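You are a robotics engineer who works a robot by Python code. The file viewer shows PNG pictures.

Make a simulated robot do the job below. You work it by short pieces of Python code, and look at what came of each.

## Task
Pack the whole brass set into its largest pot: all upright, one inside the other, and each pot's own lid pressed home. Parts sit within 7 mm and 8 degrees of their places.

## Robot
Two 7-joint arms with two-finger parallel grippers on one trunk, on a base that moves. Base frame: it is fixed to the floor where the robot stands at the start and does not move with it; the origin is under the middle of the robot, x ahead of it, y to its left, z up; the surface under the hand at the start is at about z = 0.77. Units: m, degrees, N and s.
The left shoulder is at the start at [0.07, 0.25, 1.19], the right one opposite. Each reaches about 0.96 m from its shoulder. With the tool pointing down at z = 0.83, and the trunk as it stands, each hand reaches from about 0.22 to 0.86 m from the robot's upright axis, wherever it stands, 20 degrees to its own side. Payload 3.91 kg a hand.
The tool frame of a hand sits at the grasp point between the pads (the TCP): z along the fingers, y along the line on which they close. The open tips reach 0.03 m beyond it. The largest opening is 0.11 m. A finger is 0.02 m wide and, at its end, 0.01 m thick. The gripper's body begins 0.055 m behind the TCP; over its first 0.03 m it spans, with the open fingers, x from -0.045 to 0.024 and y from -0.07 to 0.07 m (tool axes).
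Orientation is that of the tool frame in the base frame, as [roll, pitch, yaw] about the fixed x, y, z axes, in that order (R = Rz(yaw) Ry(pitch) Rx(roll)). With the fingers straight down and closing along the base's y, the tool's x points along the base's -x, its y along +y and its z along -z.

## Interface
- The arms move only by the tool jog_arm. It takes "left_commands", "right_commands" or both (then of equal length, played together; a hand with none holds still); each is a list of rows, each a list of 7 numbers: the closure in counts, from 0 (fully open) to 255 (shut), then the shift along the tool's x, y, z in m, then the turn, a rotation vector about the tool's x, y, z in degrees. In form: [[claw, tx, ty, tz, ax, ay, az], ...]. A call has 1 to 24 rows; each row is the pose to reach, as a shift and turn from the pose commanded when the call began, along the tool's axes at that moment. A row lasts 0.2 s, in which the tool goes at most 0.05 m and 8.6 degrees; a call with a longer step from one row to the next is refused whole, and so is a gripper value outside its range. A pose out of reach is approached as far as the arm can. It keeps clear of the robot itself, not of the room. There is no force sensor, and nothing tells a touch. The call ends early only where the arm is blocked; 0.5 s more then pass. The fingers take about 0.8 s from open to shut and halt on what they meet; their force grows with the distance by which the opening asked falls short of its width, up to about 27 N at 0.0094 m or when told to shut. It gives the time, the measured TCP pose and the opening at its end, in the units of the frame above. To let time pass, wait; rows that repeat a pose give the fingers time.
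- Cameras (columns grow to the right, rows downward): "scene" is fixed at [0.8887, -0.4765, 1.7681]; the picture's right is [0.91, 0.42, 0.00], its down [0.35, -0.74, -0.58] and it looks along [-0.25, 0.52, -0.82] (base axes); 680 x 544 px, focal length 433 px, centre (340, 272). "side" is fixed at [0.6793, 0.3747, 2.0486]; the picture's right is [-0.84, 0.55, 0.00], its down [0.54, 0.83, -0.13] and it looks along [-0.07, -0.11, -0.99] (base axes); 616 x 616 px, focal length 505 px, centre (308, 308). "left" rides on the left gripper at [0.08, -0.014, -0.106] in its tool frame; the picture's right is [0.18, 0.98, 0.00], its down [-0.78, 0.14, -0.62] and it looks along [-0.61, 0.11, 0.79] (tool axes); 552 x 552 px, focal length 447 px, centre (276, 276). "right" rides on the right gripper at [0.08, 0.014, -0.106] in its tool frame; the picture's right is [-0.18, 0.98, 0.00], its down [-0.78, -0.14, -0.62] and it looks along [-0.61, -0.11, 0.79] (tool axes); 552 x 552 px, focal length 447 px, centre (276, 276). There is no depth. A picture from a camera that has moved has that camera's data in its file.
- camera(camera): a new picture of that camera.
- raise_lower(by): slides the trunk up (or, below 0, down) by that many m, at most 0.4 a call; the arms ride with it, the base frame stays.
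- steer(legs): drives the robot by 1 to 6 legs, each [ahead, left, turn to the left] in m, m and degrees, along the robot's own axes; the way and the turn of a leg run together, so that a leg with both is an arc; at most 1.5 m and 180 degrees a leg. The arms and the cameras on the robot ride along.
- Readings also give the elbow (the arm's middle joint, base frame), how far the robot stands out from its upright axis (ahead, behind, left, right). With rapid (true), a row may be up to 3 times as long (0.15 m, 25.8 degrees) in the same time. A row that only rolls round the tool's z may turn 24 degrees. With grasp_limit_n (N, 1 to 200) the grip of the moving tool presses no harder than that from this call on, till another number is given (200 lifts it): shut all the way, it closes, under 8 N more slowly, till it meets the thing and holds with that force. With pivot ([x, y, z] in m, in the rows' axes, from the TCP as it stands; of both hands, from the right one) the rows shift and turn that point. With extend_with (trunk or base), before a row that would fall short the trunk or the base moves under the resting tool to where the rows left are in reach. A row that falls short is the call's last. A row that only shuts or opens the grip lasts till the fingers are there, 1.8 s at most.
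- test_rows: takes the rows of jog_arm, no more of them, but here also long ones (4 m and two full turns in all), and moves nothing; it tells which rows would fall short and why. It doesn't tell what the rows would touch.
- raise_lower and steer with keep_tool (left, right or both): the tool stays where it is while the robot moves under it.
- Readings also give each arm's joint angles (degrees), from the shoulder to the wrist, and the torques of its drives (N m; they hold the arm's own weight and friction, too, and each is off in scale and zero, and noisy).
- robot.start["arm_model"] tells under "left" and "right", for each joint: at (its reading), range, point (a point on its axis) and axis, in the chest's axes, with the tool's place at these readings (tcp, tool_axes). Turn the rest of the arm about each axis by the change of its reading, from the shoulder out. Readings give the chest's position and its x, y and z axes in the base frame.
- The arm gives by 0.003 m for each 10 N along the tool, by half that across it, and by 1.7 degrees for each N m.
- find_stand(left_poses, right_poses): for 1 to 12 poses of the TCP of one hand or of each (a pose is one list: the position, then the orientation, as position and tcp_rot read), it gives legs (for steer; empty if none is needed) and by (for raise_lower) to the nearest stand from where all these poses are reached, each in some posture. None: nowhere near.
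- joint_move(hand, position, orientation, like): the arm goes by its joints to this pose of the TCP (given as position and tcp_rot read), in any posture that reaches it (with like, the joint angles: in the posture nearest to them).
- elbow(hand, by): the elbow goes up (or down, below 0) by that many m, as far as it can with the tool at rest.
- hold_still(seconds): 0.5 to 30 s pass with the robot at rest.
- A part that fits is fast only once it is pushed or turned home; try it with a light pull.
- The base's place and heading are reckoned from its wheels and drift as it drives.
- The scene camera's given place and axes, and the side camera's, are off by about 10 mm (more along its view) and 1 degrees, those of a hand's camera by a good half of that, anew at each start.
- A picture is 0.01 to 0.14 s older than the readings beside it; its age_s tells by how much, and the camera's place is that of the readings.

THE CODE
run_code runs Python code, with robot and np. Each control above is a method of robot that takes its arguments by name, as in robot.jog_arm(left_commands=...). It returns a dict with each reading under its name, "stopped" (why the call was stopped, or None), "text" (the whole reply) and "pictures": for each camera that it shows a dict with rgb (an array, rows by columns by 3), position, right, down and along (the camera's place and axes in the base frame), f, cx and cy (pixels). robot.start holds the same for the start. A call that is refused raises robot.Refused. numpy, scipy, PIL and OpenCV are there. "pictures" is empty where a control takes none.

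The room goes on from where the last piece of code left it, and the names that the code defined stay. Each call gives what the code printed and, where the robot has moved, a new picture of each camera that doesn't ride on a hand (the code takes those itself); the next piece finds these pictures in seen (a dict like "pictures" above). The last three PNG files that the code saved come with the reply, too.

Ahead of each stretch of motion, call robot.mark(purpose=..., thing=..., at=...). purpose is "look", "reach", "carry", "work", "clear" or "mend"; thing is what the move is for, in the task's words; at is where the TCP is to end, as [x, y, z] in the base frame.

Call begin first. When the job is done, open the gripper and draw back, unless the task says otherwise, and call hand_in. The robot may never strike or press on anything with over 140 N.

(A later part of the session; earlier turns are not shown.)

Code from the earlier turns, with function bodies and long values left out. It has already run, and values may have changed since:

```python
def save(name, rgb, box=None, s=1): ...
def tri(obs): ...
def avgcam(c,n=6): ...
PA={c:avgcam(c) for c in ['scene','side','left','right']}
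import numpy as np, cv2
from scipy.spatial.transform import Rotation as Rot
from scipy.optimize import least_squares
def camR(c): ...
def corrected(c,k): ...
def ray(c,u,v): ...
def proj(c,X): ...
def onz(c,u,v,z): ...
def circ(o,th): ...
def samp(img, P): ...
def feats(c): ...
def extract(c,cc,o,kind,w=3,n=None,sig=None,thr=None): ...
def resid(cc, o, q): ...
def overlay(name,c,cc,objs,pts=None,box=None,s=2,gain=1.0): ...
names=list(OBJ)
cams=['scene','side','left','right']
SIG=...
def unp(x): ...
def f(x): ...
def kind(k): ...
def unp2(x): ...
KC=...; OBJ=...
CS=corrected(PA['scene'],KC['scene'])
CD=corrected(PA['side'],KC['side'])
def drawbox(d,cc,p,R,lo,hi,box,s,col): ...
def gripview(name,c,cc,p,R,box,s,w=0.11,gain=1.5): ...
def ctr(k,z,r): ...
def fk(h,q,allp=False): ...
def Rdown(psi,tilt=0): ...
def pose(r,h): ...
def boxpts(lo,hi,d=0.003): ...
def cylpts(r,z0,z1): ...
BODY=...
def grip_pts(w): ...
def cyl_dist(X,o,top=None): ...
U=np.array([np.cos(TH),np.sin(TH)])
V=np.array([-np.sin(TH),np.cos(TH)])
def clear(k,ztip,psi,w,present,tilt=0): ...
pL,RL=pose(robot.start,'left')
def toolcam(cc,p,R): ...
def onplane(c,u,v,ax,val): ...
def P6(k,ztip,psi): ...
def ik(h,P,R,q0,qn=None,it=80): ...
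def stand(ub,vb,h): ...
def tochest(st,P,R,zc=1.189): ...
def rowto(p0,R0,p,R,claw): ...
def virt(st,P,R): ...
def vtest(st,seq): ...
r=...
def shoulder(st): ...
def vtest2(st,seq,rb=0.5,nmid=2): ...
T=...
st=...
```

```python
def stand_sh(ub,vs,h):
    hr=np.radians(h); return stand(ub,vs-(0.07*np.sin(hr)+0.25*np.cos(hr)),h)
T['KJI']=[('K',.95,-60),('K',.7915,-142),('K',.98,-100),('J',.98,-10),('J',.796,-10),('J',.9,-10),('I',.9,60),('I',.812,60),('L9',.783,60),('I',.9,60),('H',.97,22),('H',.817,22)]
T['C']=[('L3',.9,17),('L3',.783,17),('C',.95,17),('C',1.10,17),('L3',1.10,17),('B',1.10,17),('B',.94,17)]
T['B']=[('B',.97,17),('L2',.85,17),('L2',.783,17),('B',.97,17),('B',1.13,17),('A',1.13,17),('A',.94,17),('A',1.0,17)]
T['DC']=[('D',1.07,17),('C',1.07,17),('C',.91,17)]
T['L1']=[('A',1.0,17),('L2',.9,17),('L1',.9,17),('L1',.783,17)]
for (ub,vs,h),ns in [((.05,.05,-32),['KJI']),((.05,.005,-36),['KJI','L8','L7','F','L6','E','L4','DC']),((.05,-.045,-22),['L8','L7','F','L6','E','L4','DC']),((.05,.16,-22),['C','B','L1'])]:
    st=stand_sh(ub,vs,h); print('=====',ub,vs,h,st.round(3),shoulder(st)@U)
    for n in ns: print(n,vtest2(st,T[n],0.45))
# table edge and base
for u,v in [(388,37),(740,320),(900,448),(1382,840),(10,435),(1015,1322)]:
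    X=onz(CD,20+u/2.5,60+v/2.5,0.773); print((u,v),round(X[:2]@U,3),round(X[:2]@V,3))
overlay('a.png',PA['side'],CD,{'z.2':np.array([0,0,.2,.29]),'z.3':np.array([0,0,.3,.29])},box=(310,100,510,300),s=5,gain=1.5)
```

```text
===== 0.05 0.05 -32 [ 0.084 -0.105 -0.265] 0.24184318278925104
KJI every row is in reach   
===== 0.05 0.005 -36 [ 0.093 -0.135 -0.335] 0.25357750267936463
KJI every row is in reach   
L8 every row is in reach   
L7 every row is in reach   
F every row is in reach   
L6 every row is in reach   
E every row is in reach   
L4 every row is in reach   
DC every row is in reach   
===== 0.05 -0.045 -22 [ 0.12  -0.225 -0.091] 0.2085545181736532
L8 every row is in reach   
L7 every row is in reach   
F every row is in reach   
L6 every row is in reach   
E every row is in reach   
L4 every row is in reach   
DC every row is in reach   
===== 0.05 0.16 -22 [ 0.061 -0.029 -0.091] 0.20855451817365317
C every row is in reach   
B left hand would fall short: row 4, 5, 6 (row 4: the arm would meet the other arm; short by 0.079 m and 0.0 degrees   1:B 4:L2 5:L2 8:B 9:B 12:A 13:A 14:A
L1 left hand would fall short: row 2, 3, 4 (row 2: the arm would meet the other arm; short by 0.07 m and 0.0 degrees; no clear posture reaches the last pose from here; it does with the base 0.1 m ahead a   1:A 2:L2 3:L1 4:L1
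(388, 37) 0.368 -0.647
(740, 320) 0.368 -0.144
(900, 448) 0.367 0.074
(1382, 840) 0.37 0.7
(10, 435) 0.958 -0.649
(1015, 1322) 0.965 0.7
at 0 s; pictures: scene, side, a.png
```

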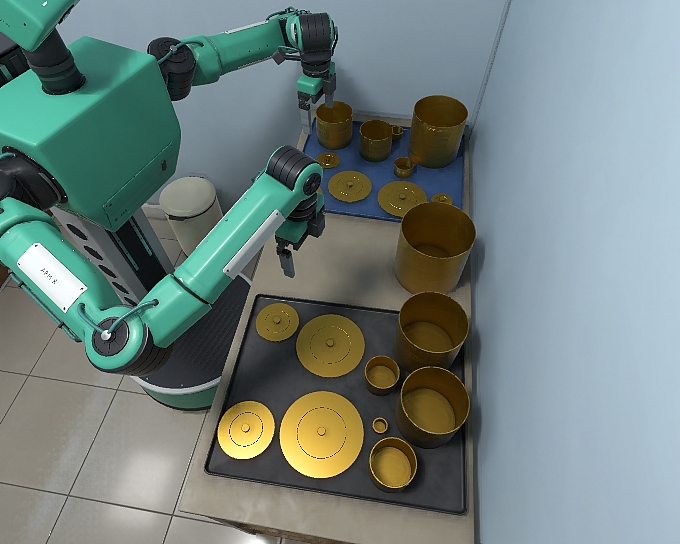

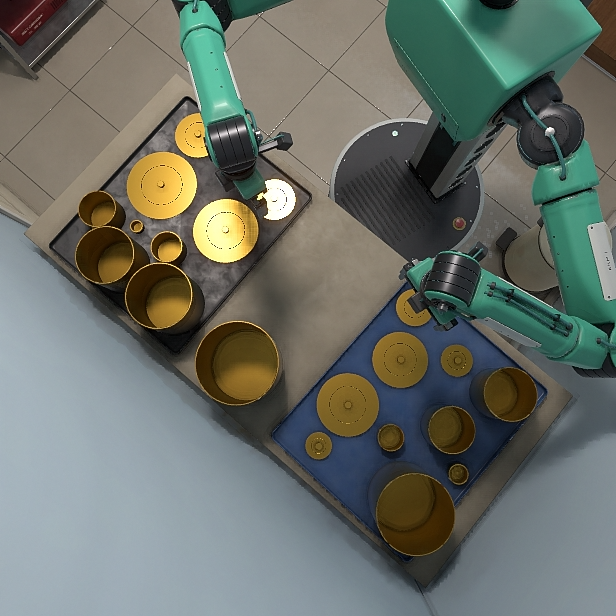

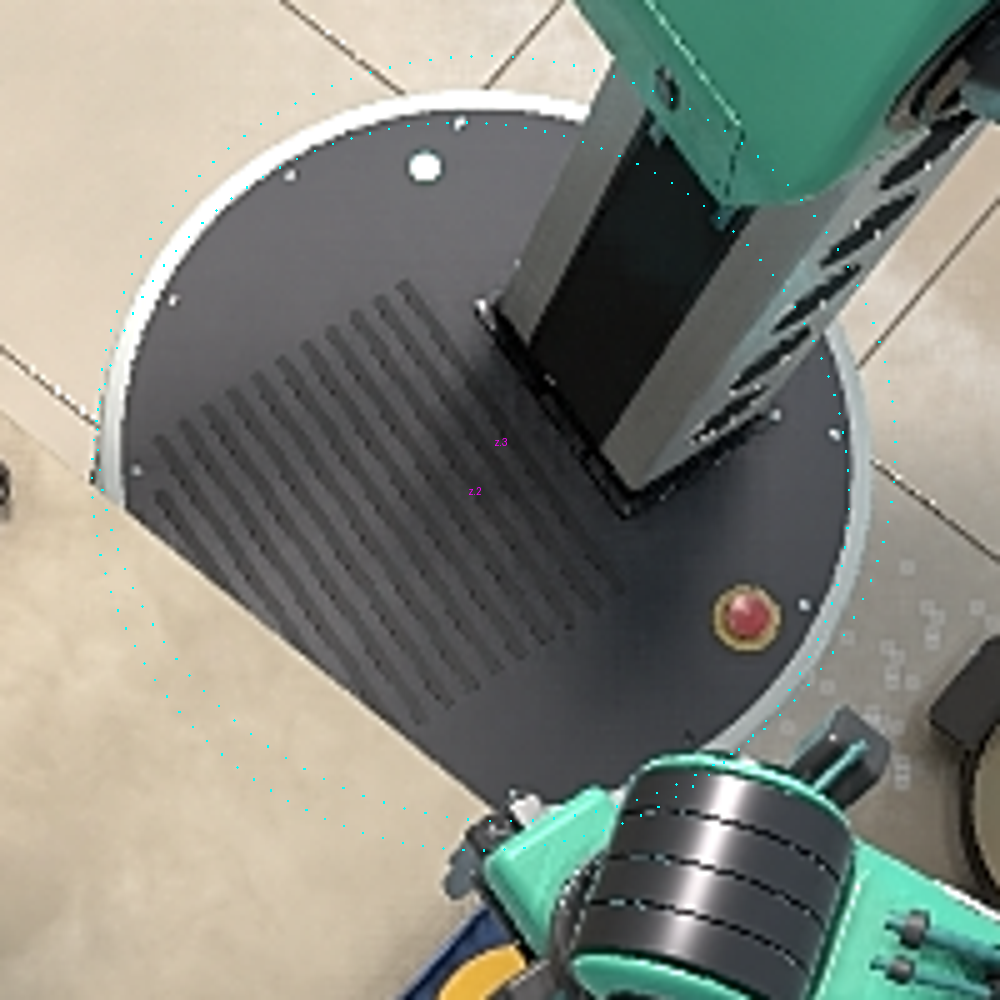

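```python
lib3=r'''
from scipy.interpolate import make_interp_spline
def claw(w): return float(np.clip(255*(1-w/0.11),0,255))
def yaw_of(R): return float(np.degrees(np.arctan2(-R[1,0],-R[0,0])))
def rowto(p0,R0,p,R,cl):
    return [float(cl)]+[float(a) for a in R0.T@(p-p0)]+[float(a) for a in np.degrees(Rot.from_matrix(R0.T@R).as_rotvec())]
def smooth_path(W,rad=0.04,ds=0.001):
    """W: rows of [x,y,z,psi,claw]; corners are rounded with quadratic blends"""
    W=np.array(W,float); out=[W[0]]
    rad=np.broadcast_to(rad,(len(W),))
    def L(a,b): return max(np.linalg.norm(a[:3]-b[:3]),1e-6)
    cur=W[0]
    for i in range(1,len(W)):
        if i<len(W)-1:
            r1=min(rad[i],L(W[i-1],W[i])*(0.5 if i>1 else 0.95)); r2=min(rad[i],L(W[i],W[i+1])*(0.5 if i<len(W)-2 else 0.95))
            a=W[i]+(W[i-1]-W[i])*r1/L(W[i-1],W[i]); b=W[i]+(W[i+1]-W[i])*r2/L(W[i],W[i+1])
        else: a=W[i]
        n=max(2,int(L(cur,a)/ds))
        out+=[cur+(a-cur)*t for t in np.linspace(0,1,n+1)[1:]]
        if i<len(W)-1:
            n=max(4,int((r1+r2)/ds))
            out+=[(1-t)**2*a+2*t*(1-t)*W[i]+t*t*b for t in np.linspace(0,1,n+1)[1:]]
            cur=b
    return np.array(out)
def timed(D,v=0.235,a=0.5,wmax=40,n=None,a_end=None):
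    ds=np.linalg.norm(np.diff(D[:,:3],axis=0),axis=1); dp=np.abs(np.diff(D[:,3]))
    dl=np.maximum(np.maximum(ds,dp*v/wmax),1e-9); s=np.r_[0,np.cumsum(dl)]
    sm=(s[1:]+s[:-1])/2
    vv=np.minimum(v,np.minimum(np.sqrt(2*a*sm),np.sqrt(2*(a_end or a)*(s[-1]-sm))))
    t=np.r_[0,np.cumsum(dl/np.maximum(vv,1e-4))]
    if n is None: n=max(1,int(np.ceil(t[-1]/0.2-1e-6)))
    tt=np.linspace(0,t[-1],n+1)[1:]
    return np.stack([np.interp(tt,t,D[:,j]) for j in range(D.shape[1])],1)
LOG=[]
def state(h): return np.r_[CMD[h][0],CMD[h][2],CMD[h][3]]
def mkrows(h,S):
    p0,R0=CMD[h][:2]
    return [rowto(p0,R0,s[:3],Rdown(s[3]),np.clip(s[4],0,255)) for s in S]
def play(left=None,right=None,test=True,**kw):
    global last
    args={}
    if left is not None: args['left_commands']=mkrows('left',left)
    if right is not None: args['right_commands']=mkrows('right',right)
    if test:
        t=robot.test_rows(**args)['text']
        if 'every row is in reach' not in t: raise Exception('not in reach: '+t)
    r=robot.jog_arm(**args,**kw); last=r
    for h,S in (('left',left),('right',right)):
        if S is None: continue
        s=S[-1]; CMD[h]=[s[:3].copy(),Rdown(s[3]),float(s[3]),float(s[4])]
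        p,R=pose(r,h); e=p-s[:3]; er=np.degrees(Rot.from_matrix(R@Rdown(s[3]).T).as_rotvec())
        LOG.append(dict(h=h,cmd=s.copy(),p=p,R=R,q=np.array(r[h+'_joint angles']),tq=np.array(r[h+'_joint torques']),w=r[h+'_width'],t=r['t'],chest=np.array(r['chest position'])))
        print(h,'t',r['t'],'rows',len(S),'at',p,'err mm',(e*1000).round(1),'deg',er.round(2),'w',r[h+'_width'],'\n   q',r[h+'_joint angles'],'tq',r[h+'_joint torques'],'elbow',r[h+'_elbow'],'chest',r['chest position'])
    if r['stopped']: print('STOPPED',r['stopped'],r['text']); raise Exception('stopped')
    if 'short' in r['text']: print(r['text']); raise Exception('short')
    return r
def sync(r,hs=('left','right')):
    for h in hs:
        p,R=pose(r,h); old=CMD.get(h)
        psi=yaw_of(R)
        if old: psi+=360*round((old[2]-psi)/360)
        CMD[h]=[p,R,psi,old[3] if old else 0.]
def leg_to(r,st):
    x,y,hd=r['robot x, y, heading']; th=st[2]-np.radians(hd)
    D=Rot.from_euler('z',-hd,degrees=True).as_matrix()[:2,:2]@(st[:2]-[x,y])
    Vm=np.array([[np.sin(th),-(1-np.cos(th))],[1-np.cos(th),np.sin(th)]])/th if abs(th)>1e-6 else np.eye(2)
    a=np.linalg.solve(Vm,D); return [float(a[0]),float(a[1]),float(np.degrees(th))]
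'''
open('lib3.py','w').write(lib3); exec(lib3)
CMD={}
print('furniture',onz(CS,2,272,0).round(2),onz(CS,2,240,0.4).round(2),onz(CD,612,50,0).round(2),onz(CD,35,72,0).round(2))
S1=stand_sh(.048,.012,-36); lg=leg_to(robot.start,S1); print(S1,lg)
robot.mark(purpose='reach',thing='smallest brass cup',at=[float(OBJ['K'][0]),float(OBJ['K'][1]),0.821])
r=robot.steer(legs=[lg]); last=r; print(r['text']); sync(r)
```

```text
furniture [-1.18 -0.09  0.  ] [-0.84 -0.06  0.4 ] [-1.22 -0.09  0.  ] [ 0.96 -1.39  0.  ]
[ 0.08904866 -0.1288717  -0.33510322] [0.11011252731429928, -0.11461133518157517, -19.299999999999997]
t: 2.0
left_position: [0.5957, 0.0905, 1.1059]
left_tcp_rot: [-179.9, -0.1, 161.3]
left_width: 0.1099
left_joint angles: [60.9, 72.1, -36.8, 127.9, 99.0, -115.1, 53.7]
left_joint torques: [11.69, 7.22, 7.19, 0.37, 0.2, 0.14, -0.07]
left_elbow: [0.4702, 0.4037, 1.1384]
right_position: [0.6277, -0.3275, 1.0885]
right_tcp_rot: [-179.9, -0.1, 161.2]
right_width: 0.1101
right_joint angles: [84.9, 16.8, -69.9, 92.3, -94.4, 108.8, -106.1]
right_joint torques: [22.83, 0.51, 10.81, -1.7, 0.12, 0.28, 0.1]
right_elbow: [0.4089, -0.6028, 1.1657]
trunk travel left (down, up): [-0.625, 0.315]
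robot x, y, heading: [0.087, -0.1257, -18.6]
stands out: [0.626, 0.29, 0.712, 0.422]
chest position: [0.09, -0.1294, 1.1902]
chest axes: [[0.9473, -0.3203, -0.0035], [0.3203, 0.9473, -0.0016], [0.0038, 0.0004, 1.0]]
at 2 s; pictures: scene, side
```

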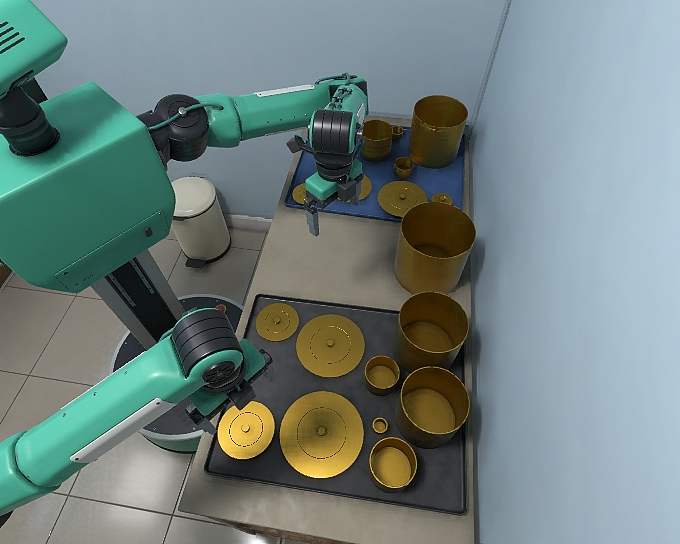

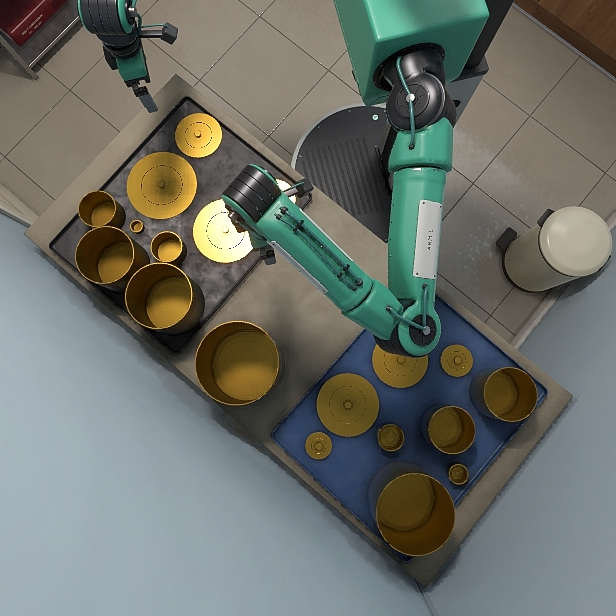

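```python
lib4=r'''
MOUNT={'left':np.array([0.08,-0.014,-0.106]),'right':np.array([0.08,0.014,-0.106])}
def applyT(c,T,ctr):
    Rs=Rot.from_rotvec(T[3:6]).as_matrix(); d=dict(c)
    d['position']=Rs@(np.array(c['position'])-ctr)+ctr+T[:3]
    for k in ('right','down','along'): d[k]=Rs@np.array(c[k])
    return d
def w2o(X,st=None):
    st=CUR if st is None else st
    T=PAR['T%d'%st];ctr=STC[st];Rs=Rot.from_rotvec(T[3:6]).as_matrix()
    return Rs.T@(np.array(X[:3])-ctr-T[:3])+ctr
def o2w(X,st=None):
    st=CUR if st is None else st
    T=PAR['T%d'%st];ctr=STC[st];Rs=Rot.from_rotvec(T[3:6]).as_matrix()
    return Rs@(np.array(X[:3])-ctr)+ctr+T[:3]
def vcam(v,P=None):
    P=PAR if P is None else P
    c=v['nom']
    if v['cam'] in MOUNT:
        c=applyT(c,P['V%d'%v['id']],v['tcp'])
        c=applyT(c,P['T%d'%v['st']],STC[v['st']])
    return corrected(c,P['K'+v['cam']])
def vblocks(v): return ['K'+v['cam']]+(['V%d'%v['id'],'T%d'%v['st']] if v['cam'] in MOUNT else [])
def addview(cam,pic,rd=None,st=None):
    v=dict(id=len(VIEWS),cam=cam,pic=pic,st=CUR if st is None else st,obs={})
    R=camR(pic); v['nom']=dict(position=np.array(pic['position'],float),right=R[0],down=R[1],along=R[2],f=pic['f'],cx=pic['cx'],cy=pic['cy'])
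    if cam in MOUNT:
        p,Rt=pose(rd,cam); v['tcp']=p; v['R']=Rt; v['w']=rd[cam+'_width']
        PAR['V%d'%v['id']]=np.zeros(6); PRI['V%d'%v['id']]=(np.zeros(6),np.r_[[.0006]*3,[np.radians(.1)]*3])
    VIEWS.append(v); return v
def snap(cam,n=3):
    ims=[robot.camera(camera=cam)['pictures'][cam] for i in range(n+1)][1:]
    p=dict(ims[-1]); p['rgb']=np.mean([np.asarray(i['rgb'],float) for i in ims],0)
    return addview(cam,p,last)
def okind(k): return KIND.get(k,'lid' if k[0]=='L' else 'rim')
def hidden(v,cc,k,q,occ):
    # points whose sight line passes through another pot's wall, or that the gripper covers
    o=PAR[k]; R=np.array([cc['right'],cc['down'],cc['along']]); C=cc['position']
    d=np.c_[(q[:,0]-cc['cx'])/cc['f'],(q[:,1]-cc['cy'])/cc['f'],np.ones(len(q))]@R
    X=C+d*((o[2]-C[2])/d[:,2])[:,None]; hid=np.zeros(len(q),bool)
    for n in occ:
        if n==k or okind(n)!='rim': continue
        b=PAR[n]
        if b[2]<o[2]+.002: continue
        Y=C+d*((b[2]-C[2])/d[:,2])[:,None]
        rx=np.hypot(*(X[:,:2]-b[:2]).T); ry=np.hypot(*(Y[:,:2]-b[:2]).T)
        e=Y[:,:2]-X[:,:2]; t=np.clip(((b[:2]-X[:,:2])*e).sum(1)/(e*e).sum(1),0,1)
        dm=np.hypot(*(X[:,:2]+e*t[:,None]-b[:2]).T)
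        hid|=np.where(rx<b[3],ry>b[3]-.004,dm<b[3]+.004)
    return hid
def observe(v,ks,w=2,minn=14,occ=None):
    cc=vcam(v)
    for k in ks:
        q=extract(v['pic'],cc,PAR[k],okind(k),w=w)
        if len(q): q=q[~hidden(v,cc,k,q,PRESENT if occ is None else occ)]
        if len(q)>=minn: v['obs'][k]=q[np.linspace(0,len(q)-1,min(len(q),70)).astype(int)]
        else: v['obs'].pop(k,None)
def solve(free=None,it=6,views=None,scale=0.3,verbose=True):
    views=[v for v in (VIEWS if views is None else views) if v['obs']]
    used=[]
    for v in views:
        for b in vblocks(v)+list(v['obs']):
            if b not in used and (free is None or b in free) and b!='T0': used.append(b)
    idx={};n=0
    for b in used: idx[b]=np.arange(n,n+len(PAR[b])); n+=len(PAR[b])
    for i in range(it):
        Hh=np.zeros((n,n));g=np.zeros(n);cost=0
        for v in views:
            cc=vcam(v); bl=[b for b in vblocks(v) if b in idx]; cs=[]
            for b in bl:
                for j in range(6):
                    P=dict(PAR);P[b]=PAR[b].copy();P[b][j]+=1e-5;cs.append(vcam(v,P))
            for k,q in v['obs'].items():
                if not bl and k not in idx: continue
                e=resid(cc,PAR[k],q); J=[(resid(c2,PAR[k],q)-e)/1e-5 for c2 in cs]; ii=[idx[b] for b in bl]
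                if k in idx:
                    J+=[(resid(cc,PAR[k]+1e-5*np.eye(4)[j],q)-e)/1e-5 for j in range(4)]; ii.append(idx[k])
                J=np.array(J).T; ii=np.concatenate(ii)
                wt=1/(1+(e/scale)**2)/scale**2*0.15; cost+=np.log1p((e/scale)**2).sum()
                Hh[np.ix_(ii,ii)]+=J.T@(J*wt[:,None]); g[ii]+=J.T@(e*wt)
        for b in used:
            if b in PRI:
                m,s=PRI[b]; Hh[idx[b],idx[b]]+=1/s**2; g[idx[b]]+=(PAR[b]-m)/s**2
            else: Hh[idx[b],idx[b]]+=1/.02**2
        for (a,ia),(b,ib),val,s in LINKS:   # PAR[a][ia]-PAR[b][ib]=val
            e=PAR[a][ia]-PAR[b][ib]-val; L=[(idx[n_][i_],sg) for n_,i_,sg in ((a,ia,1),(b,ib,-1)) if n_ in idx]
            for i1,s1 in L:
                g[i1]+=s1*e/s**2
                for i2,s2 in L: Hh[i1,i2]+=s1*s2/s**2
        dx=-np.linalg.solve(Hh,g)
        for b in used: PAR[b]=PAR[b]+dx[idx[b]]
    Cv=np.linalg.inv(Hh)
    for b in used: SD[b]=np.sqrt(np.diag(Cv)[idx[b]])
    if verbose: print('cost',round(cost,1),'step',round(float(np.abs(dx).max()),5))
def rep(v):
    cc=vcam(v); print('view',v['id'],v['cam'],{k:(len(q),round(float(np.median(np.abs(resid(cc,PAR[k],q)))),2)) for k,q in v['obs'].items()}, fmt('V%d'%v['id']) if v['cam'] in MOUNT else '')
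def fmt(b):
    x=PAR[b]
    if len(x)==6: return '%s %s mm %s deg'%(b,(x[:3]*1000).round(1),np.degrees(x[3:]).round(2))
    return '%s odo %s dia %.1f'%(b,w2o(x).round(4),x[3]*2000)+(' sd %s'%(SD[b]*1000).round(1) if b in SD else '')
def show(v,name,ks=None,box=None,s=2,gain=1.2):
    overlay(name,v['pic'],vcam(v),{k:PAR[k] for k in (PRESENT if ks is None else ks)},list(v['obs'].values()),box=box,s=s,gain=gain)
'''
open('lib4.py','w').write(lib4); exec(lib4)
PAR={};PRI={};SD={};VIEWS=[];KIND={};STC={0:np.array([0,0,.8]),1:np.array([.087,-.126,.8])};CUR=0
for c in cams: PAR['K'+c]=KC[c].copy(); PRI['K'+c]=(np.zeros(6),SIG[c])
PAR['T0']=np.zeros(6);PAR['T1']=np.zeros(6);PRI['T1']=(np.zeros(6),np.r_[.008,.008,.0003,np.radians([.03,.03,1])])
for k in names: PAR[k]=OBJ[k].copy()
PRESENT=list(names)
LINKS=[(('L%d'%i,2),('L1',2),0,.0002) for i in range(2,10)]
for c in cams:
    v=addview(c,PA[c],robot.start); observe(v,PRESENT,1.5)
CUR=1
vs=[snap(c) for c in cams]
for v in vs[:2]: observe(v,PRESENT,1.5)
show(vs[2],'a.png'); show(vs[3],'b.png')
```

```text
at 2 s; pictures: a.png, b.png
```

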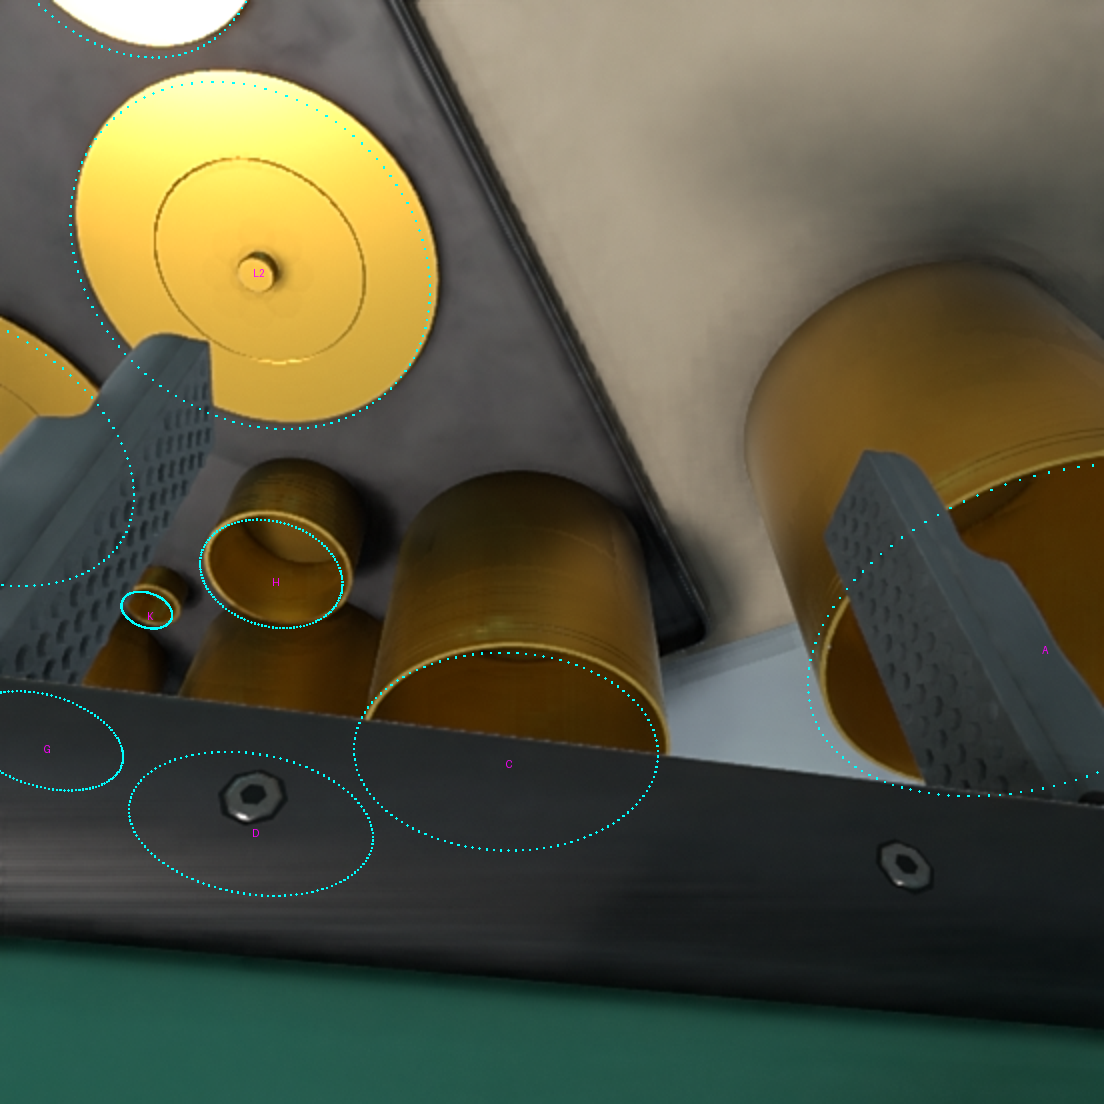

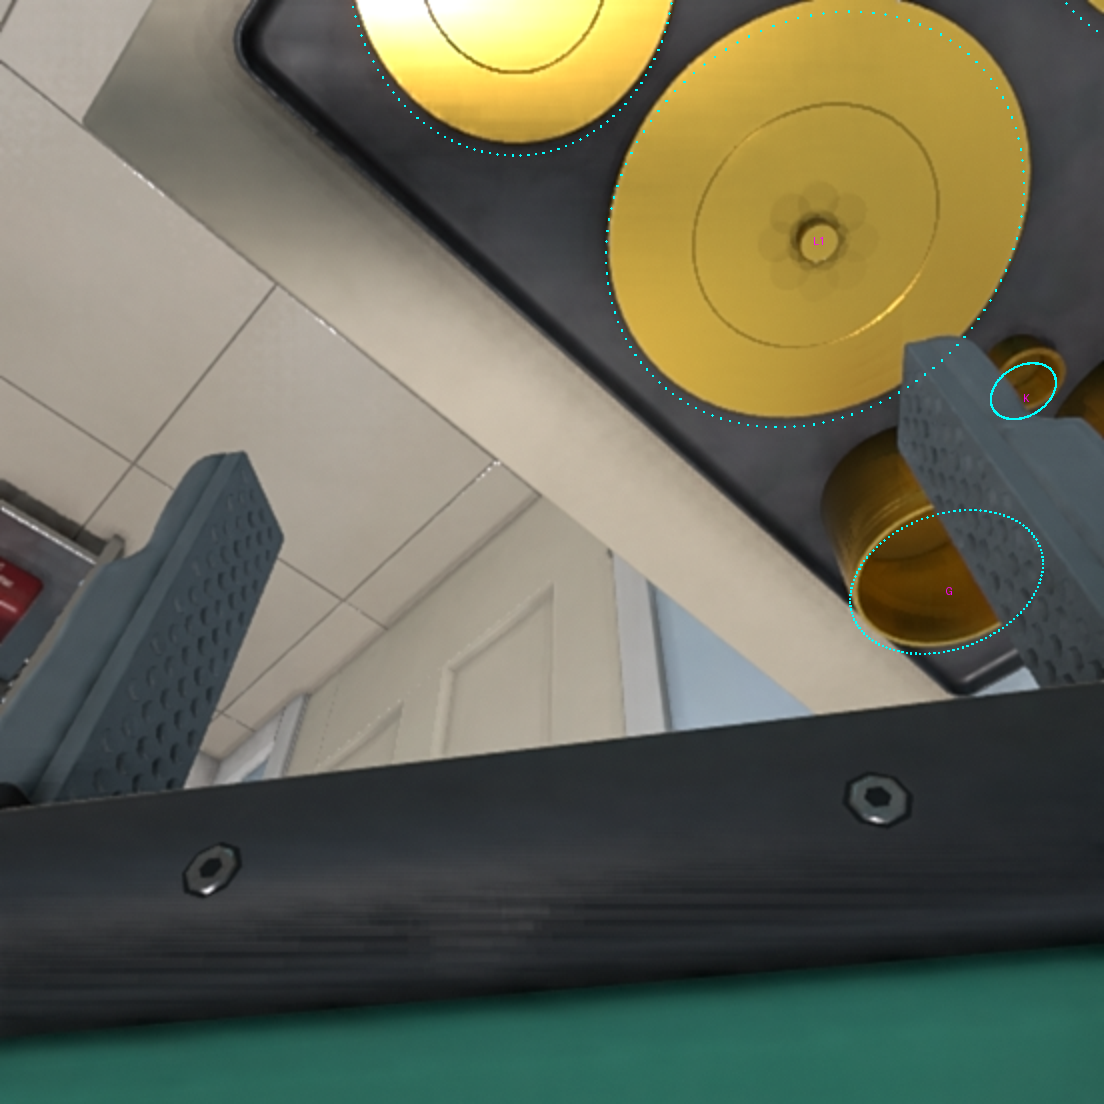

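```python
for w,sc_ in ((9,2),(4,.6),(1.5,.3)):
    for v in vs[2:]: observe(v,PRESENT,w)
    solve(free=['T1'] if w>5 else None,scale=sc_)
for v in VIEWS: rep(v)
for b in ['Kscene','Kside','Kleft','Kright','T1']: print(fmt(b),(SD[b][:3]*1000).round(1),np.degrees(SD[b][3:]).round(2))
for k in PRESENT: print(fmt(k))
def grip_pts(w):
    return np.vstack([BODY]+[boxpts((-.0105,min(s*w/2,s*(w/2+.0148)),-.055),(.0105,max(s*w/2,s*(w/2+.0148)),.004)) for s in (-1,1)]+[boxpts((-.01,min(s*w/2,s*(w/2+.010)),.004),(.01,max(s*w/2,s*(w/2+.010)),.03)) for s in (-1,1)])
def clr(P,psi,w,present,tilt=0):
    R=Rdown(psi,tilt); p=np.array(P)-R@[0,0,.03]
    X=p+grip_pts(w)@R.T
    d={n:cyl_dist(X,PAR[n]) for n in present}
    d['back']=0.96-(X[:,:2]@U).max(); d['leftw']=0.70-(X[:,:2]@V).max()
    return {n:round(1000*d[n],1) for n in sorted(d,key=d.get)[:2]}
for psi in range(-175,-105,5): print(psi,clr(np.r_[PAR['K'][:2],.7915],psi,.042,'ABCDEFGH'))
```

```text
cost 76.6 step 0.0
cost 299.8 step 0.0
cost 904.9 step 0.0
view 0 scene {'A': (70, 0.08), 'B': (31, 0.13), 'C': (70, 0.09), 'D': (70, 0.07), 'E': (27, 0.18), 'F': (44, 0.18), 'G': (69, 0.02), 'H': (50, 0.08), 'I': (27, 0.1), 'J': (22, 0.12), 'K': (40, 0.06), 'L1': (70, 0.07), 'L2': (70, 0.09), 'L3': (56, 0.11), 'L4': (65, 0.09), 'L5': (70, 0.07), 'L6': (64, 0.1), 'L8': (33, 0.16), 'L9': (23, 0.11)} 
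view 1 side {'A': (70, 0.09), 'B': (70, 0.08), 'C': (70, 0.08), 'D': (70, 0.09), 'E': (70, 0.09), 'F': (67, 0.1), 'G': (51, 0.09), 'H': (45, 0.09), 'I': (39, 0.06), 'J': (40, 0.05), 'K': (40, 0.09), 'L1': (70, 0.09), 'L2': (70, 0.1), 'L3': (70, 0.09), 'L4': (70, 0.01), 'L5': (41, 0.09), 'L6': (43, 0.19), 'L7': (37, 0.08), 'L8': (48, 0.09), 'L9': (40, 0.08)} 
view 2 left {'F': (59, 0.01), 'L3': (70, 0.06), 'L4': (70, 0.07), 'L7': (62, 0.01), 'L8': (70, 0.09), 'L9': (70, 0.09)} V2 [0.  0.2 0. ] mm [0.01 0.   0.02] deg
view 3 right {'C': (51, 0.05), 'G': (34, 0.05), 'H': (70, 0.08), 'K': (40, 0.06), 'L1': (70, 0.1), 'L2': (70, 0.07), 'L5': (46, 0.09), 'L6': (67, 0.02)} V3 [-0.  -0.2 -0.4] mm [-0.04  0.05 -0.01] deg
view 4 scene {'A': (70, 0.09), 'B': (32, 0.13), 'C': (70, 0.1), 'D': (70, 0.08), 'F': (33, 0.27), 'G': (69, 0.02), 'H': (50, 0.08), 'I': (36, 0.18), 'J': (19, 0.06), 'K': (40, 0.06), 'L1': (70, 0.08), 'L2': (70, 0.09), 'L3': (56, 0.1), 'L4': (25, 0.1), 'L5': (70, 0.08), 'L6': (64, 0.11), 'L7': (21, 0.11), 'L9': (23, 0.12)} 
view 5 side {'A': (70, 0.08), 'B': (70, 0.09), 'C': (70, 0.08), 'D': (70, 0.09), 'E': (70, 0.09), 'F': (66, 0.09), 'G': (51, 0.09), 'H': (45, 0.09), 'I': (40, 0.08), 'J': (40, 0.05), 'K': (40, 0.09), 'L1': (70, 0.08), 'L2': (63, 0.1), 'L3': (70, 0.09), 'L4': (52, 0.09), 'L5': (70, 0.09), 'L8': (48, 0.1), 'L9': (40, 0.08)} 
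view 6 left {'A': (62, 0.07), 'C': (70, 0.06), 'H': (70, 0.06), 'K': (36, 0.05), 'L1': (19, 0.02), 'L2': (70, 0.09), 'L6': (47, 0.1)} V6 [-0.1 -0.2 -0. ] mm [ 0.01  0.01 -0.01] deg
view 7 right {'G': (70, 0.07), 'K': (32, 0.08), 'L1': (70, 0.09), 'L5': (70, 0.08)} V7 [0.1 0.2 0.3] mm [ 0.02 -0.03 -0.  ] deg
Kscene [ -1.4 -10.    5.8] mm [-0.63 -0.51 -0.26] deg [3.6 2.8 5.6] [0.06 0.14 0.18]
Kside [ -3.2  -1.5 -10.6] mm [ 0.32 -0.01  0.1 ] deg [2.9 2.9 5.8] [0.09 0.09 0.21]
Kleft [0.1 0.6 3.1] mm [0.22 0.48 0.03] deg [2.6 2.4 3. ] [0.1  0.16 0.19]
Kright [-1.7 -1.   3.6] mm [ 0.48 -0.45  0.07] deg [2.4 2.4 2.8] [0.12 0.16 0.18]
T1 [ 3.8 -3.   0.1] mm [-0.   -0.01 -0.12] deg [1.6 2.2 0.3] [0.03 0.03 0.1 ]
A odo [0.7918 0.2675 0.9513] dia 181.5 sd [2.8 2.5 2.8 0.5]
B odo [0.6435 0.7454 0.9361] dia 166.5 sd [3.3 3.8 2.9 0.5]
C odo [0.864  0.0371 0.9193] dia 151.4 sd [3.  2.6 2.8 0.4]
D odo [ 0.924  -0.1211  0.9012] dia 136.3 sd [3.3 3.1 2.9 0.4]
E odo [0.3085 0.665  0.8823] dia 121.5 sd [3.3 3.6 3.1 0.4]
F odo [0.4651 0.6608 0.8657] dia 106.6 sd [3.1 3.4 3.  0.3]
G odo [ 0.8928 -0.2567  0.8475] dia 91.6 sd [3.4 3.5 3.  0.3]
H odo [ 0.7993 -0.0855  0.8295] dia 76.5 sd [2.9 2.8 3.  0.2]
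I odo [0.5894 0.6087 0.8105] dia 61.3 sd [3.  3.3 3.2 0.3]
J odo [0.5002 0.7706 0.7997] dia 45.0 sd [3.4 4.  3.3 0.2]
K odo [ 0.8398 -0.1876  0.7957] dia 30.1 sd [3.1 3.2 3.1 0.1]
L1 odo [ 0.7289 -0.2537  0.7815] dia 185.3 sd [3.  3.3 3.2 0.5]
L2 odo [ 0.6521 -0.0562  0.7815] dia 170.5 sd [2.6 2.6 3.2 0.5]
L3 odo [0.6324 0.4894 0.7815] dia 155.5 sd [2.8 2.8 3.2 0.4]
L4 odo [0.4601 0.4683 0.7815] dia 140.5 sd [2.7 2.8 3.2 0.4]
L5 odo [ 0.5748 -0.32    0.7815] dia 125.7 sd [3.  3.5 3.2 0.3]
L6 odo [ 0.5004 -0.0582  0.7816] dia 110.8 sd [2.5 2.6 3.2 0.3]
L7 odo [0.3535 0.3791 0.7815] dia 95.9 sd [2.7 2.6 3.2 0.3]
L8 odo [0.3416 0.5479 0.7815] dia 80.7 sd [3.  3.1 3.2 0.3]
L9 odo [0.7475 0.533  0.7815] dia 65.8 sd [3.  3.1 3.2 0.2]
-175 {'D': np.float64(-3.9), 'G': np.float64(4.9)}
-170 {'D': np.float64(0.9), 'G': np.float64(3.7)}
-165 {'G': np.float64(2.8), 'D': np.float64(5.0)}
-160 {'G': np.float64(2.5), 'D': np.float64(8.3)}
-155 {'G': np.float64(2.6), 'D': np.float64(10.3)}
-150 {'G': np.float64(3.3), 'D': np.float64(10.3)}
-145 {'G': np.float64(3.9), 'D': np.float64(10.3)}
-140 {'G': np.float64(3.9), 'D': np.float64(10.3)}
-135 {'G': np.float64(3.2), 'D': np.float64(10.3)}
-130 {'G': np.float64(2.6), 'D': np.float64(10.3)}
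-125 {'G': np.float64(2.5), 'D': np.float64(9.1)}
-120 {'G': np.float64(2.9), 'D': np.float64(6.0)}
-115 {'D': np.float64(2.1), 'G': np.float64(3.7)}
-110 {'D': np.float64(-2.5), 'G': np.float64(5.0)}
at 2 s; pictures: none, as the robot has not moved
```

```python
def O(k): return w2o(PAR[k])
def mark(purpose,thing,at): robot.mark(purpose=purpose,thing=thing,at=[round(float(a),4) for a in at[:3]])
Kp=O('K'); s0=state('left')
Dl=smooth_path([s0,[Kp[0],Kp[1],1.02,-130,claw(.046)],[Kp[0],Kp[1],.945,-143,claw(.042)]],0.1)
Sl=timed(Dl); n=len(Sl)
r0=state('right'); Sr=timed(smooth_path([r0,[.336,-.579,1.04,r0[3],0]]),n=12); Sr=np.vstack([Sr]+[Sr[-1:]]*(n-12))
print(n,Sl.round(3))
print([clr(o2w(s[:3]-[0,0,.03]),s[3],.11*(1-s[4]/255),'ABCDEFGH') for s in Sl[-6:]])
mark('reach','smallest brass cup',[Kp[0],Kp[1],.821])
r=play(Sl,Sr)
v=snap('left'); observe(v,PRESENT,5); solve(scale=.6); observe(v,PRESENT,1.5); solve(); rep(v); show(v,'a.png')
for b in ['Kleft','T1']: print(fmt(b),(SD[b][:3]*1000).round(1),np.degrees(SD[b][3:]).round(2))
print(fmt('K'))
```

```text
18 [[ 6.00000e-01  8.50000e-02  1.10400e+00 -2.07840e+01  2.77800e+00]
 [ 6.12000e-01  7.20000e-02  1.10000e+00 -2.61160e+01  9.88500e+00]
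 [ 6.29000e-01  5.30000e-02  1.09400e+00 -3.38440e+01  2.01870e+01]
 [ 6.46000e-01  3.30000e-02  1.08800e+00 -4.16910e+01  3.06470e+01]
 [ 6.63000e-01  1.30000e-02  1.08200e+00 -4.95370e+01  4.11060e+01]
 [ 6.81000e-01 -6.00000e-03  1.07600e+00 -5.73830e+01  5.15650e+01]
 [ 6.98000e-01 -2.60000e-02  1.07000e+00 -6.52300e+01  6.20240e+01]
 [ 7.15000e-01 -4.50000e-02  1.06400e+00 -7.30760e+01  7.24840e+01]
 [ 7.32000e-01 -6.50000e-02  1.05800e+00 -8.09220e+01  8.29430e+01]
 [ 7.49000e-01 -8.50000e-02  1.05200e+00 -8.87690e+01  9.34020e+01]
 [ 7.67000e-01 -1.04000e-01  1.04600e+00 -9.66150e+01  1.03861e+02]
 [ 7.84000e-01 -1.24000e-01  1.03900e+00 -1.04461e+02  1.14288e+02]
 [ 8.00000e-01 -1.42000e-01  1.03100e+00 -1.12308e+02  1.24439e+02]
 [ 8.14000e-01 -1.59000e-01  1.01900e+00 -1.20154e+02  1.34180e+02]
 [ 8.27000e-01 -1.73000e-01  1.00300e+00 -1.28000e+02  1.43341e+02]
 [ 8.36000e-01 -1.84000e-01  9.79000e-01 -1.35712e+02  1.51462e+02]
 [ 8.40000e-01 -1.87000e-01  9.56000e-01 -1.40984e+02  1.56146e+02]
 [ 8.40000e-01 -1.88000e-01  9.45000e-01 -1.43000e+02  1.57636e+02]]
[{'D': np.float64(101.6), 'C': np.float64(132.2)}, {'D': np.float64(89.6), 'C': np.float64(128.6)}, {'D': np.float64(74.5), 'back': np.float64(123.4)}, {'D': np.float64(55.0), 'G': np.float64(102.4)}, {'D': np.float64(38.8), 'G': np.float64(79.2)}, {'D': np.float64(32.5), 'G': np.float64(68.1)}]
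left t 6.7 rows 18 at [ 0.8385 -0.1877  0.9469] err mm [-1.3 -0.1  1.9] deg [0.3 0.1 0.2] w 0.0421 
   q [80.1, 25.9, -78.9, 67.1, 79.0, -92.7, -84.1] tq [29.87, 0.5, 8.17, 3.26, 0.13, -0.07, -0.02] elbow [0.628, 0.1182, 1.1269] chest [0.0895, -0.1303, 1.1854]
right t 6.7 rows 18 at [ 0.3373 -0.5804  1.0395] err mm [ 1.3 -1.4 -0.5] deg [ 0.03  0.09 -0.  ] w 0.1101 
   q [87.4, 80.0, -78.4, 135.9, -83.9, 96.6, -123.8] tq [8.24, 1.59, 7.9, -2.98, 0.21, 0.27, -0.11] elbow [0.0307, -0.7866, 1.1869] chest [0.0895, -0.1303, 1.1854]
cost 344.4 step 3e-05
cost 1022.1 step 3e-05
view 8 left {'G': (70, 0.23), 'H': (70, 0.06), 'L1': (70, 0.1), 'L2': (49, 0.09), 'D': (29, 0.37)} V8 [ 0.   0.  -0.1] mm [-0.01 -0.    0.02] deg
Kleft [-1.1  0.2  2.5] mm [0.19 0.49 0.03] deg [1.1 1.8 2.2] [0.07 0.15 0.18]
T1 [ 3.8 -2.7  0.1] mm [-0.   -0.01 -0.11] deg [1.4 1.7 0.3] [0.03 0.03 0.09]
K odo [ 0.8385 -0.188   0.797 ] dia 30.1 sd [2.  2.  2.8 0.1]
at 7 s; pictures: scene, side, a.png
```

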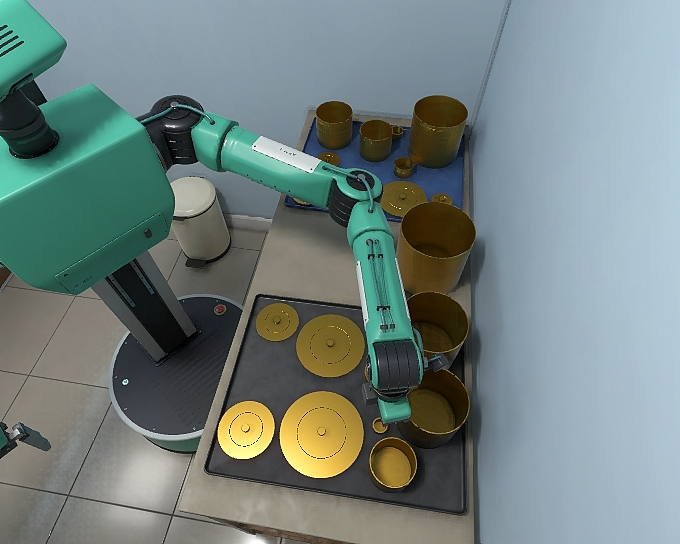

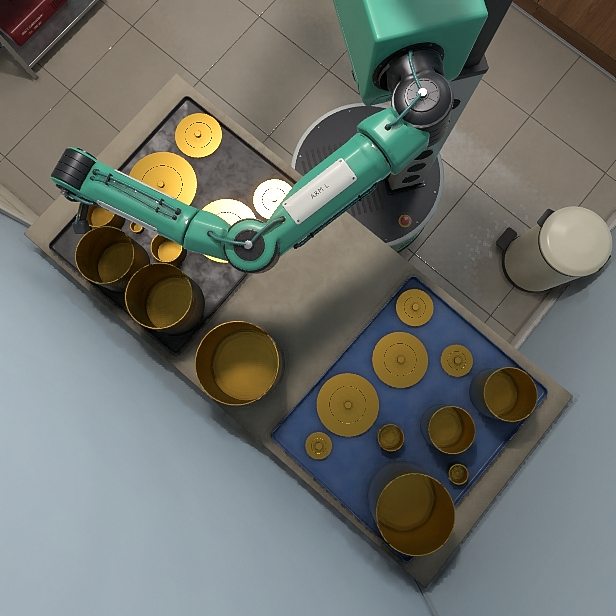

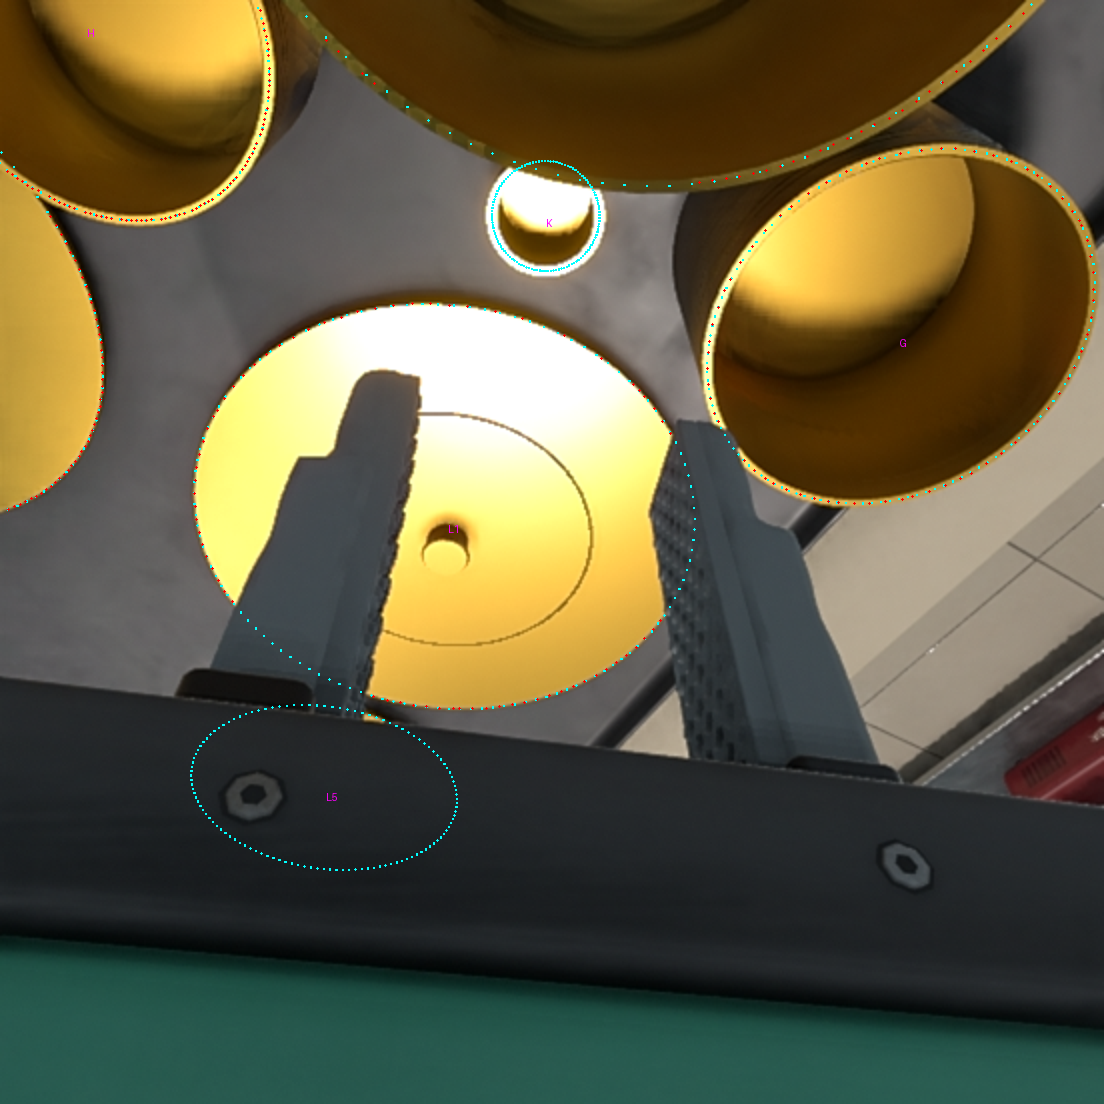

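```python
for v in VIEWS:
    if v['cam']=='left':
        t=toolcam(v['nom'],v['tcp'],v['R']); print(v['id'],(t['position']*1000).round(1),t['along'].round(4),t['right'].round(4))
v=VIEWS[8]
save('a.png',np.clip(v['pic']['rgb']*1.5,0,255),(160,175,230,265),12)
save('b.png',np.clip(v['pic']['rgb']*1.5,0,255),(310,195,380,285),12)
```

```text
2 [  79.   -15.  -105.6] [-0.6061  0.11    0.7877] [1.787e-01 9.839e-01 1.000e-04]
6 [  80.4  -13.6 -106.1] [-0.6056  0.11    0.7881] [ 1.786e-01  9.839e-01 -1.000e-04]
8 [  79.3  -12.8 -106.5] [-0.6054  0.1094  0.7883] [ 1.773e-01  9.841e-01 -4.000e-04]
at 7 s; pictures: a.png, b.png
```

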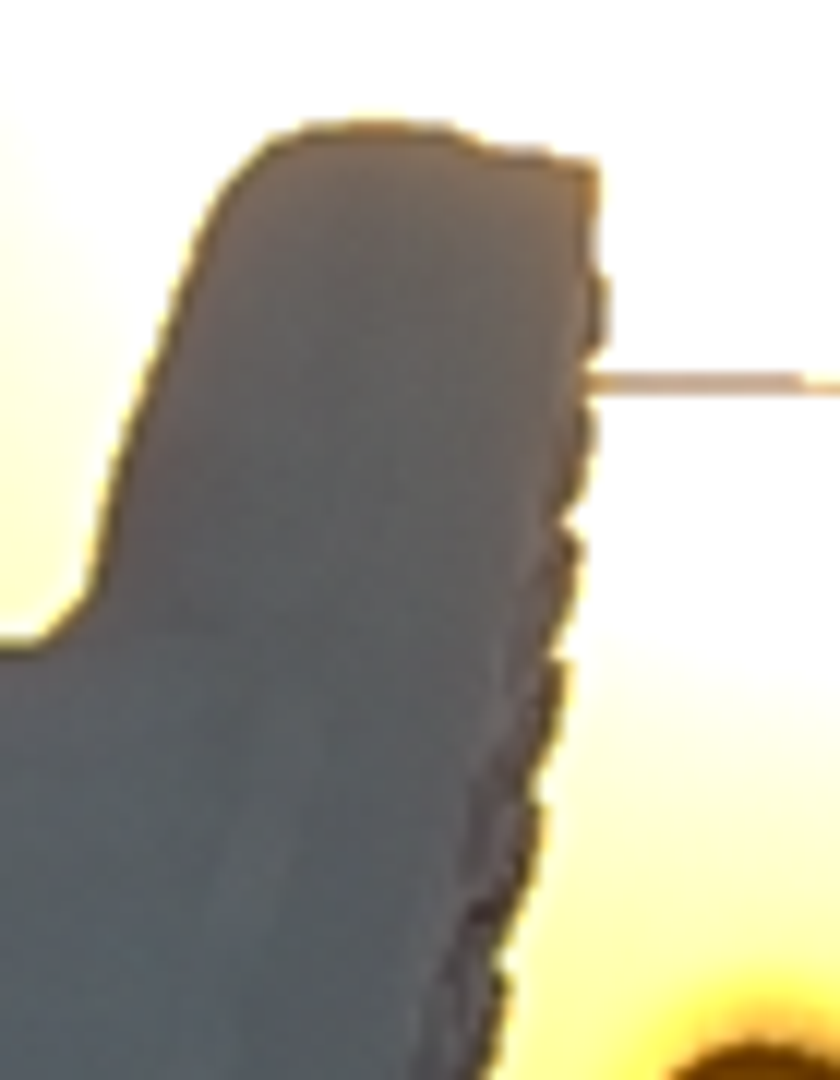

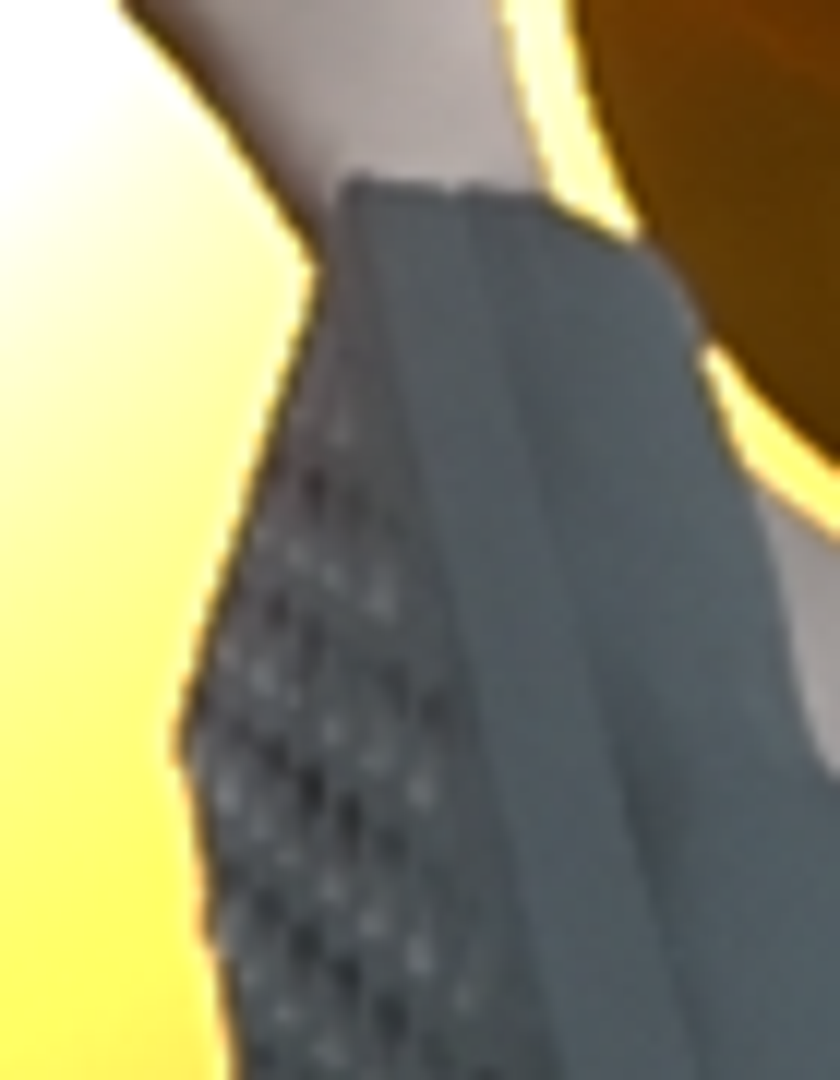

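```python
al=np.array([-0.6056,0.11,0.7881]);al/=np.linalg.norm(al); rt=np.cross(al,[0,0,1.]);rt/=np.linalg.norm(rt)
TNOM=dict(position=MOUNT['left'].copy(),right=rt,down=np.cross(al,rt),along=al,f=447.,cx=276.,cy=276.); print(TNOM)
FO=[(1,-1,.11,104.5,171.0),(-1,-1,.11,107.3,222.),(1,1,.11,432.8,225.5),(-1,1,.11,412.8,268.3),(1,-1,.042,210.2,188.3),(1,1,.042,338.75,209.8),(-1,1,.042,324.3,257.5)]
def ff(x):
    c=corrected(TNOM,np.r_[x[:6]])
    return np.r_[np.concatenate([(proj(c,[sx*x[6],sy*(w/2+x[7]),.03])[0]-[u,v])/.5 for sx,sy,w,u,v in FO]),(x[3:6]-PAR['Kleft'][3:])/SD['Kleft'][3:],x[7]/.001]
s=least_squares(ff,np.r_[PAR['Kleft'],.009,0],x_scale=.001); print((s.x*1000).round(2),np.degrees(s.x[3:6]),s.fun.round(1)); print((np.sqrt(np.diag(np.linalg.inv(s.jac.T@s.jac)))*1000).round(2))
print('cam in tool, by fingers',corrected(TNOM,s.x[:6])['position'],'by scene',corrected(TNOM,PAR['Kleft'])['position'])
```

```text
{'position': array([ 0.08 , -0.014, -0.106]), 'right': array([ 0.17871387,  0.98390109, -0.        ]), 'down': array([-0.77543068,  0.14084771, -0.6155235 ]), 'along': array([-0.60561424,  0.11000259,  0.78811853]), 'f': 447.0, 'cx': 276.0, 'cy': 276.0}
[ 0.18 -1.07  1.56  3.43  7.7  -1.68  9.75  0.89] [ 0.19637962  0.4410307  -0.09640971] [-0.2 -0.1 -0.6  1.2  0.1 -0.2 -0.9  1.9  0.6  0.5  0.3  0.1  0.6 -3.3
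  0.1 -0.3 -0.7  0.9]
[0.41 0.22 0.61 1.27 2.41 1.37 0.09 0.17]
cam in tool, by fingers [ 0.07991591 -0.01380517 -0.1041168 ] by scene [ 0.07810408 -0.01474627 -0.10415068]
at 7 s; pictures: none, as the robot has not moved
```

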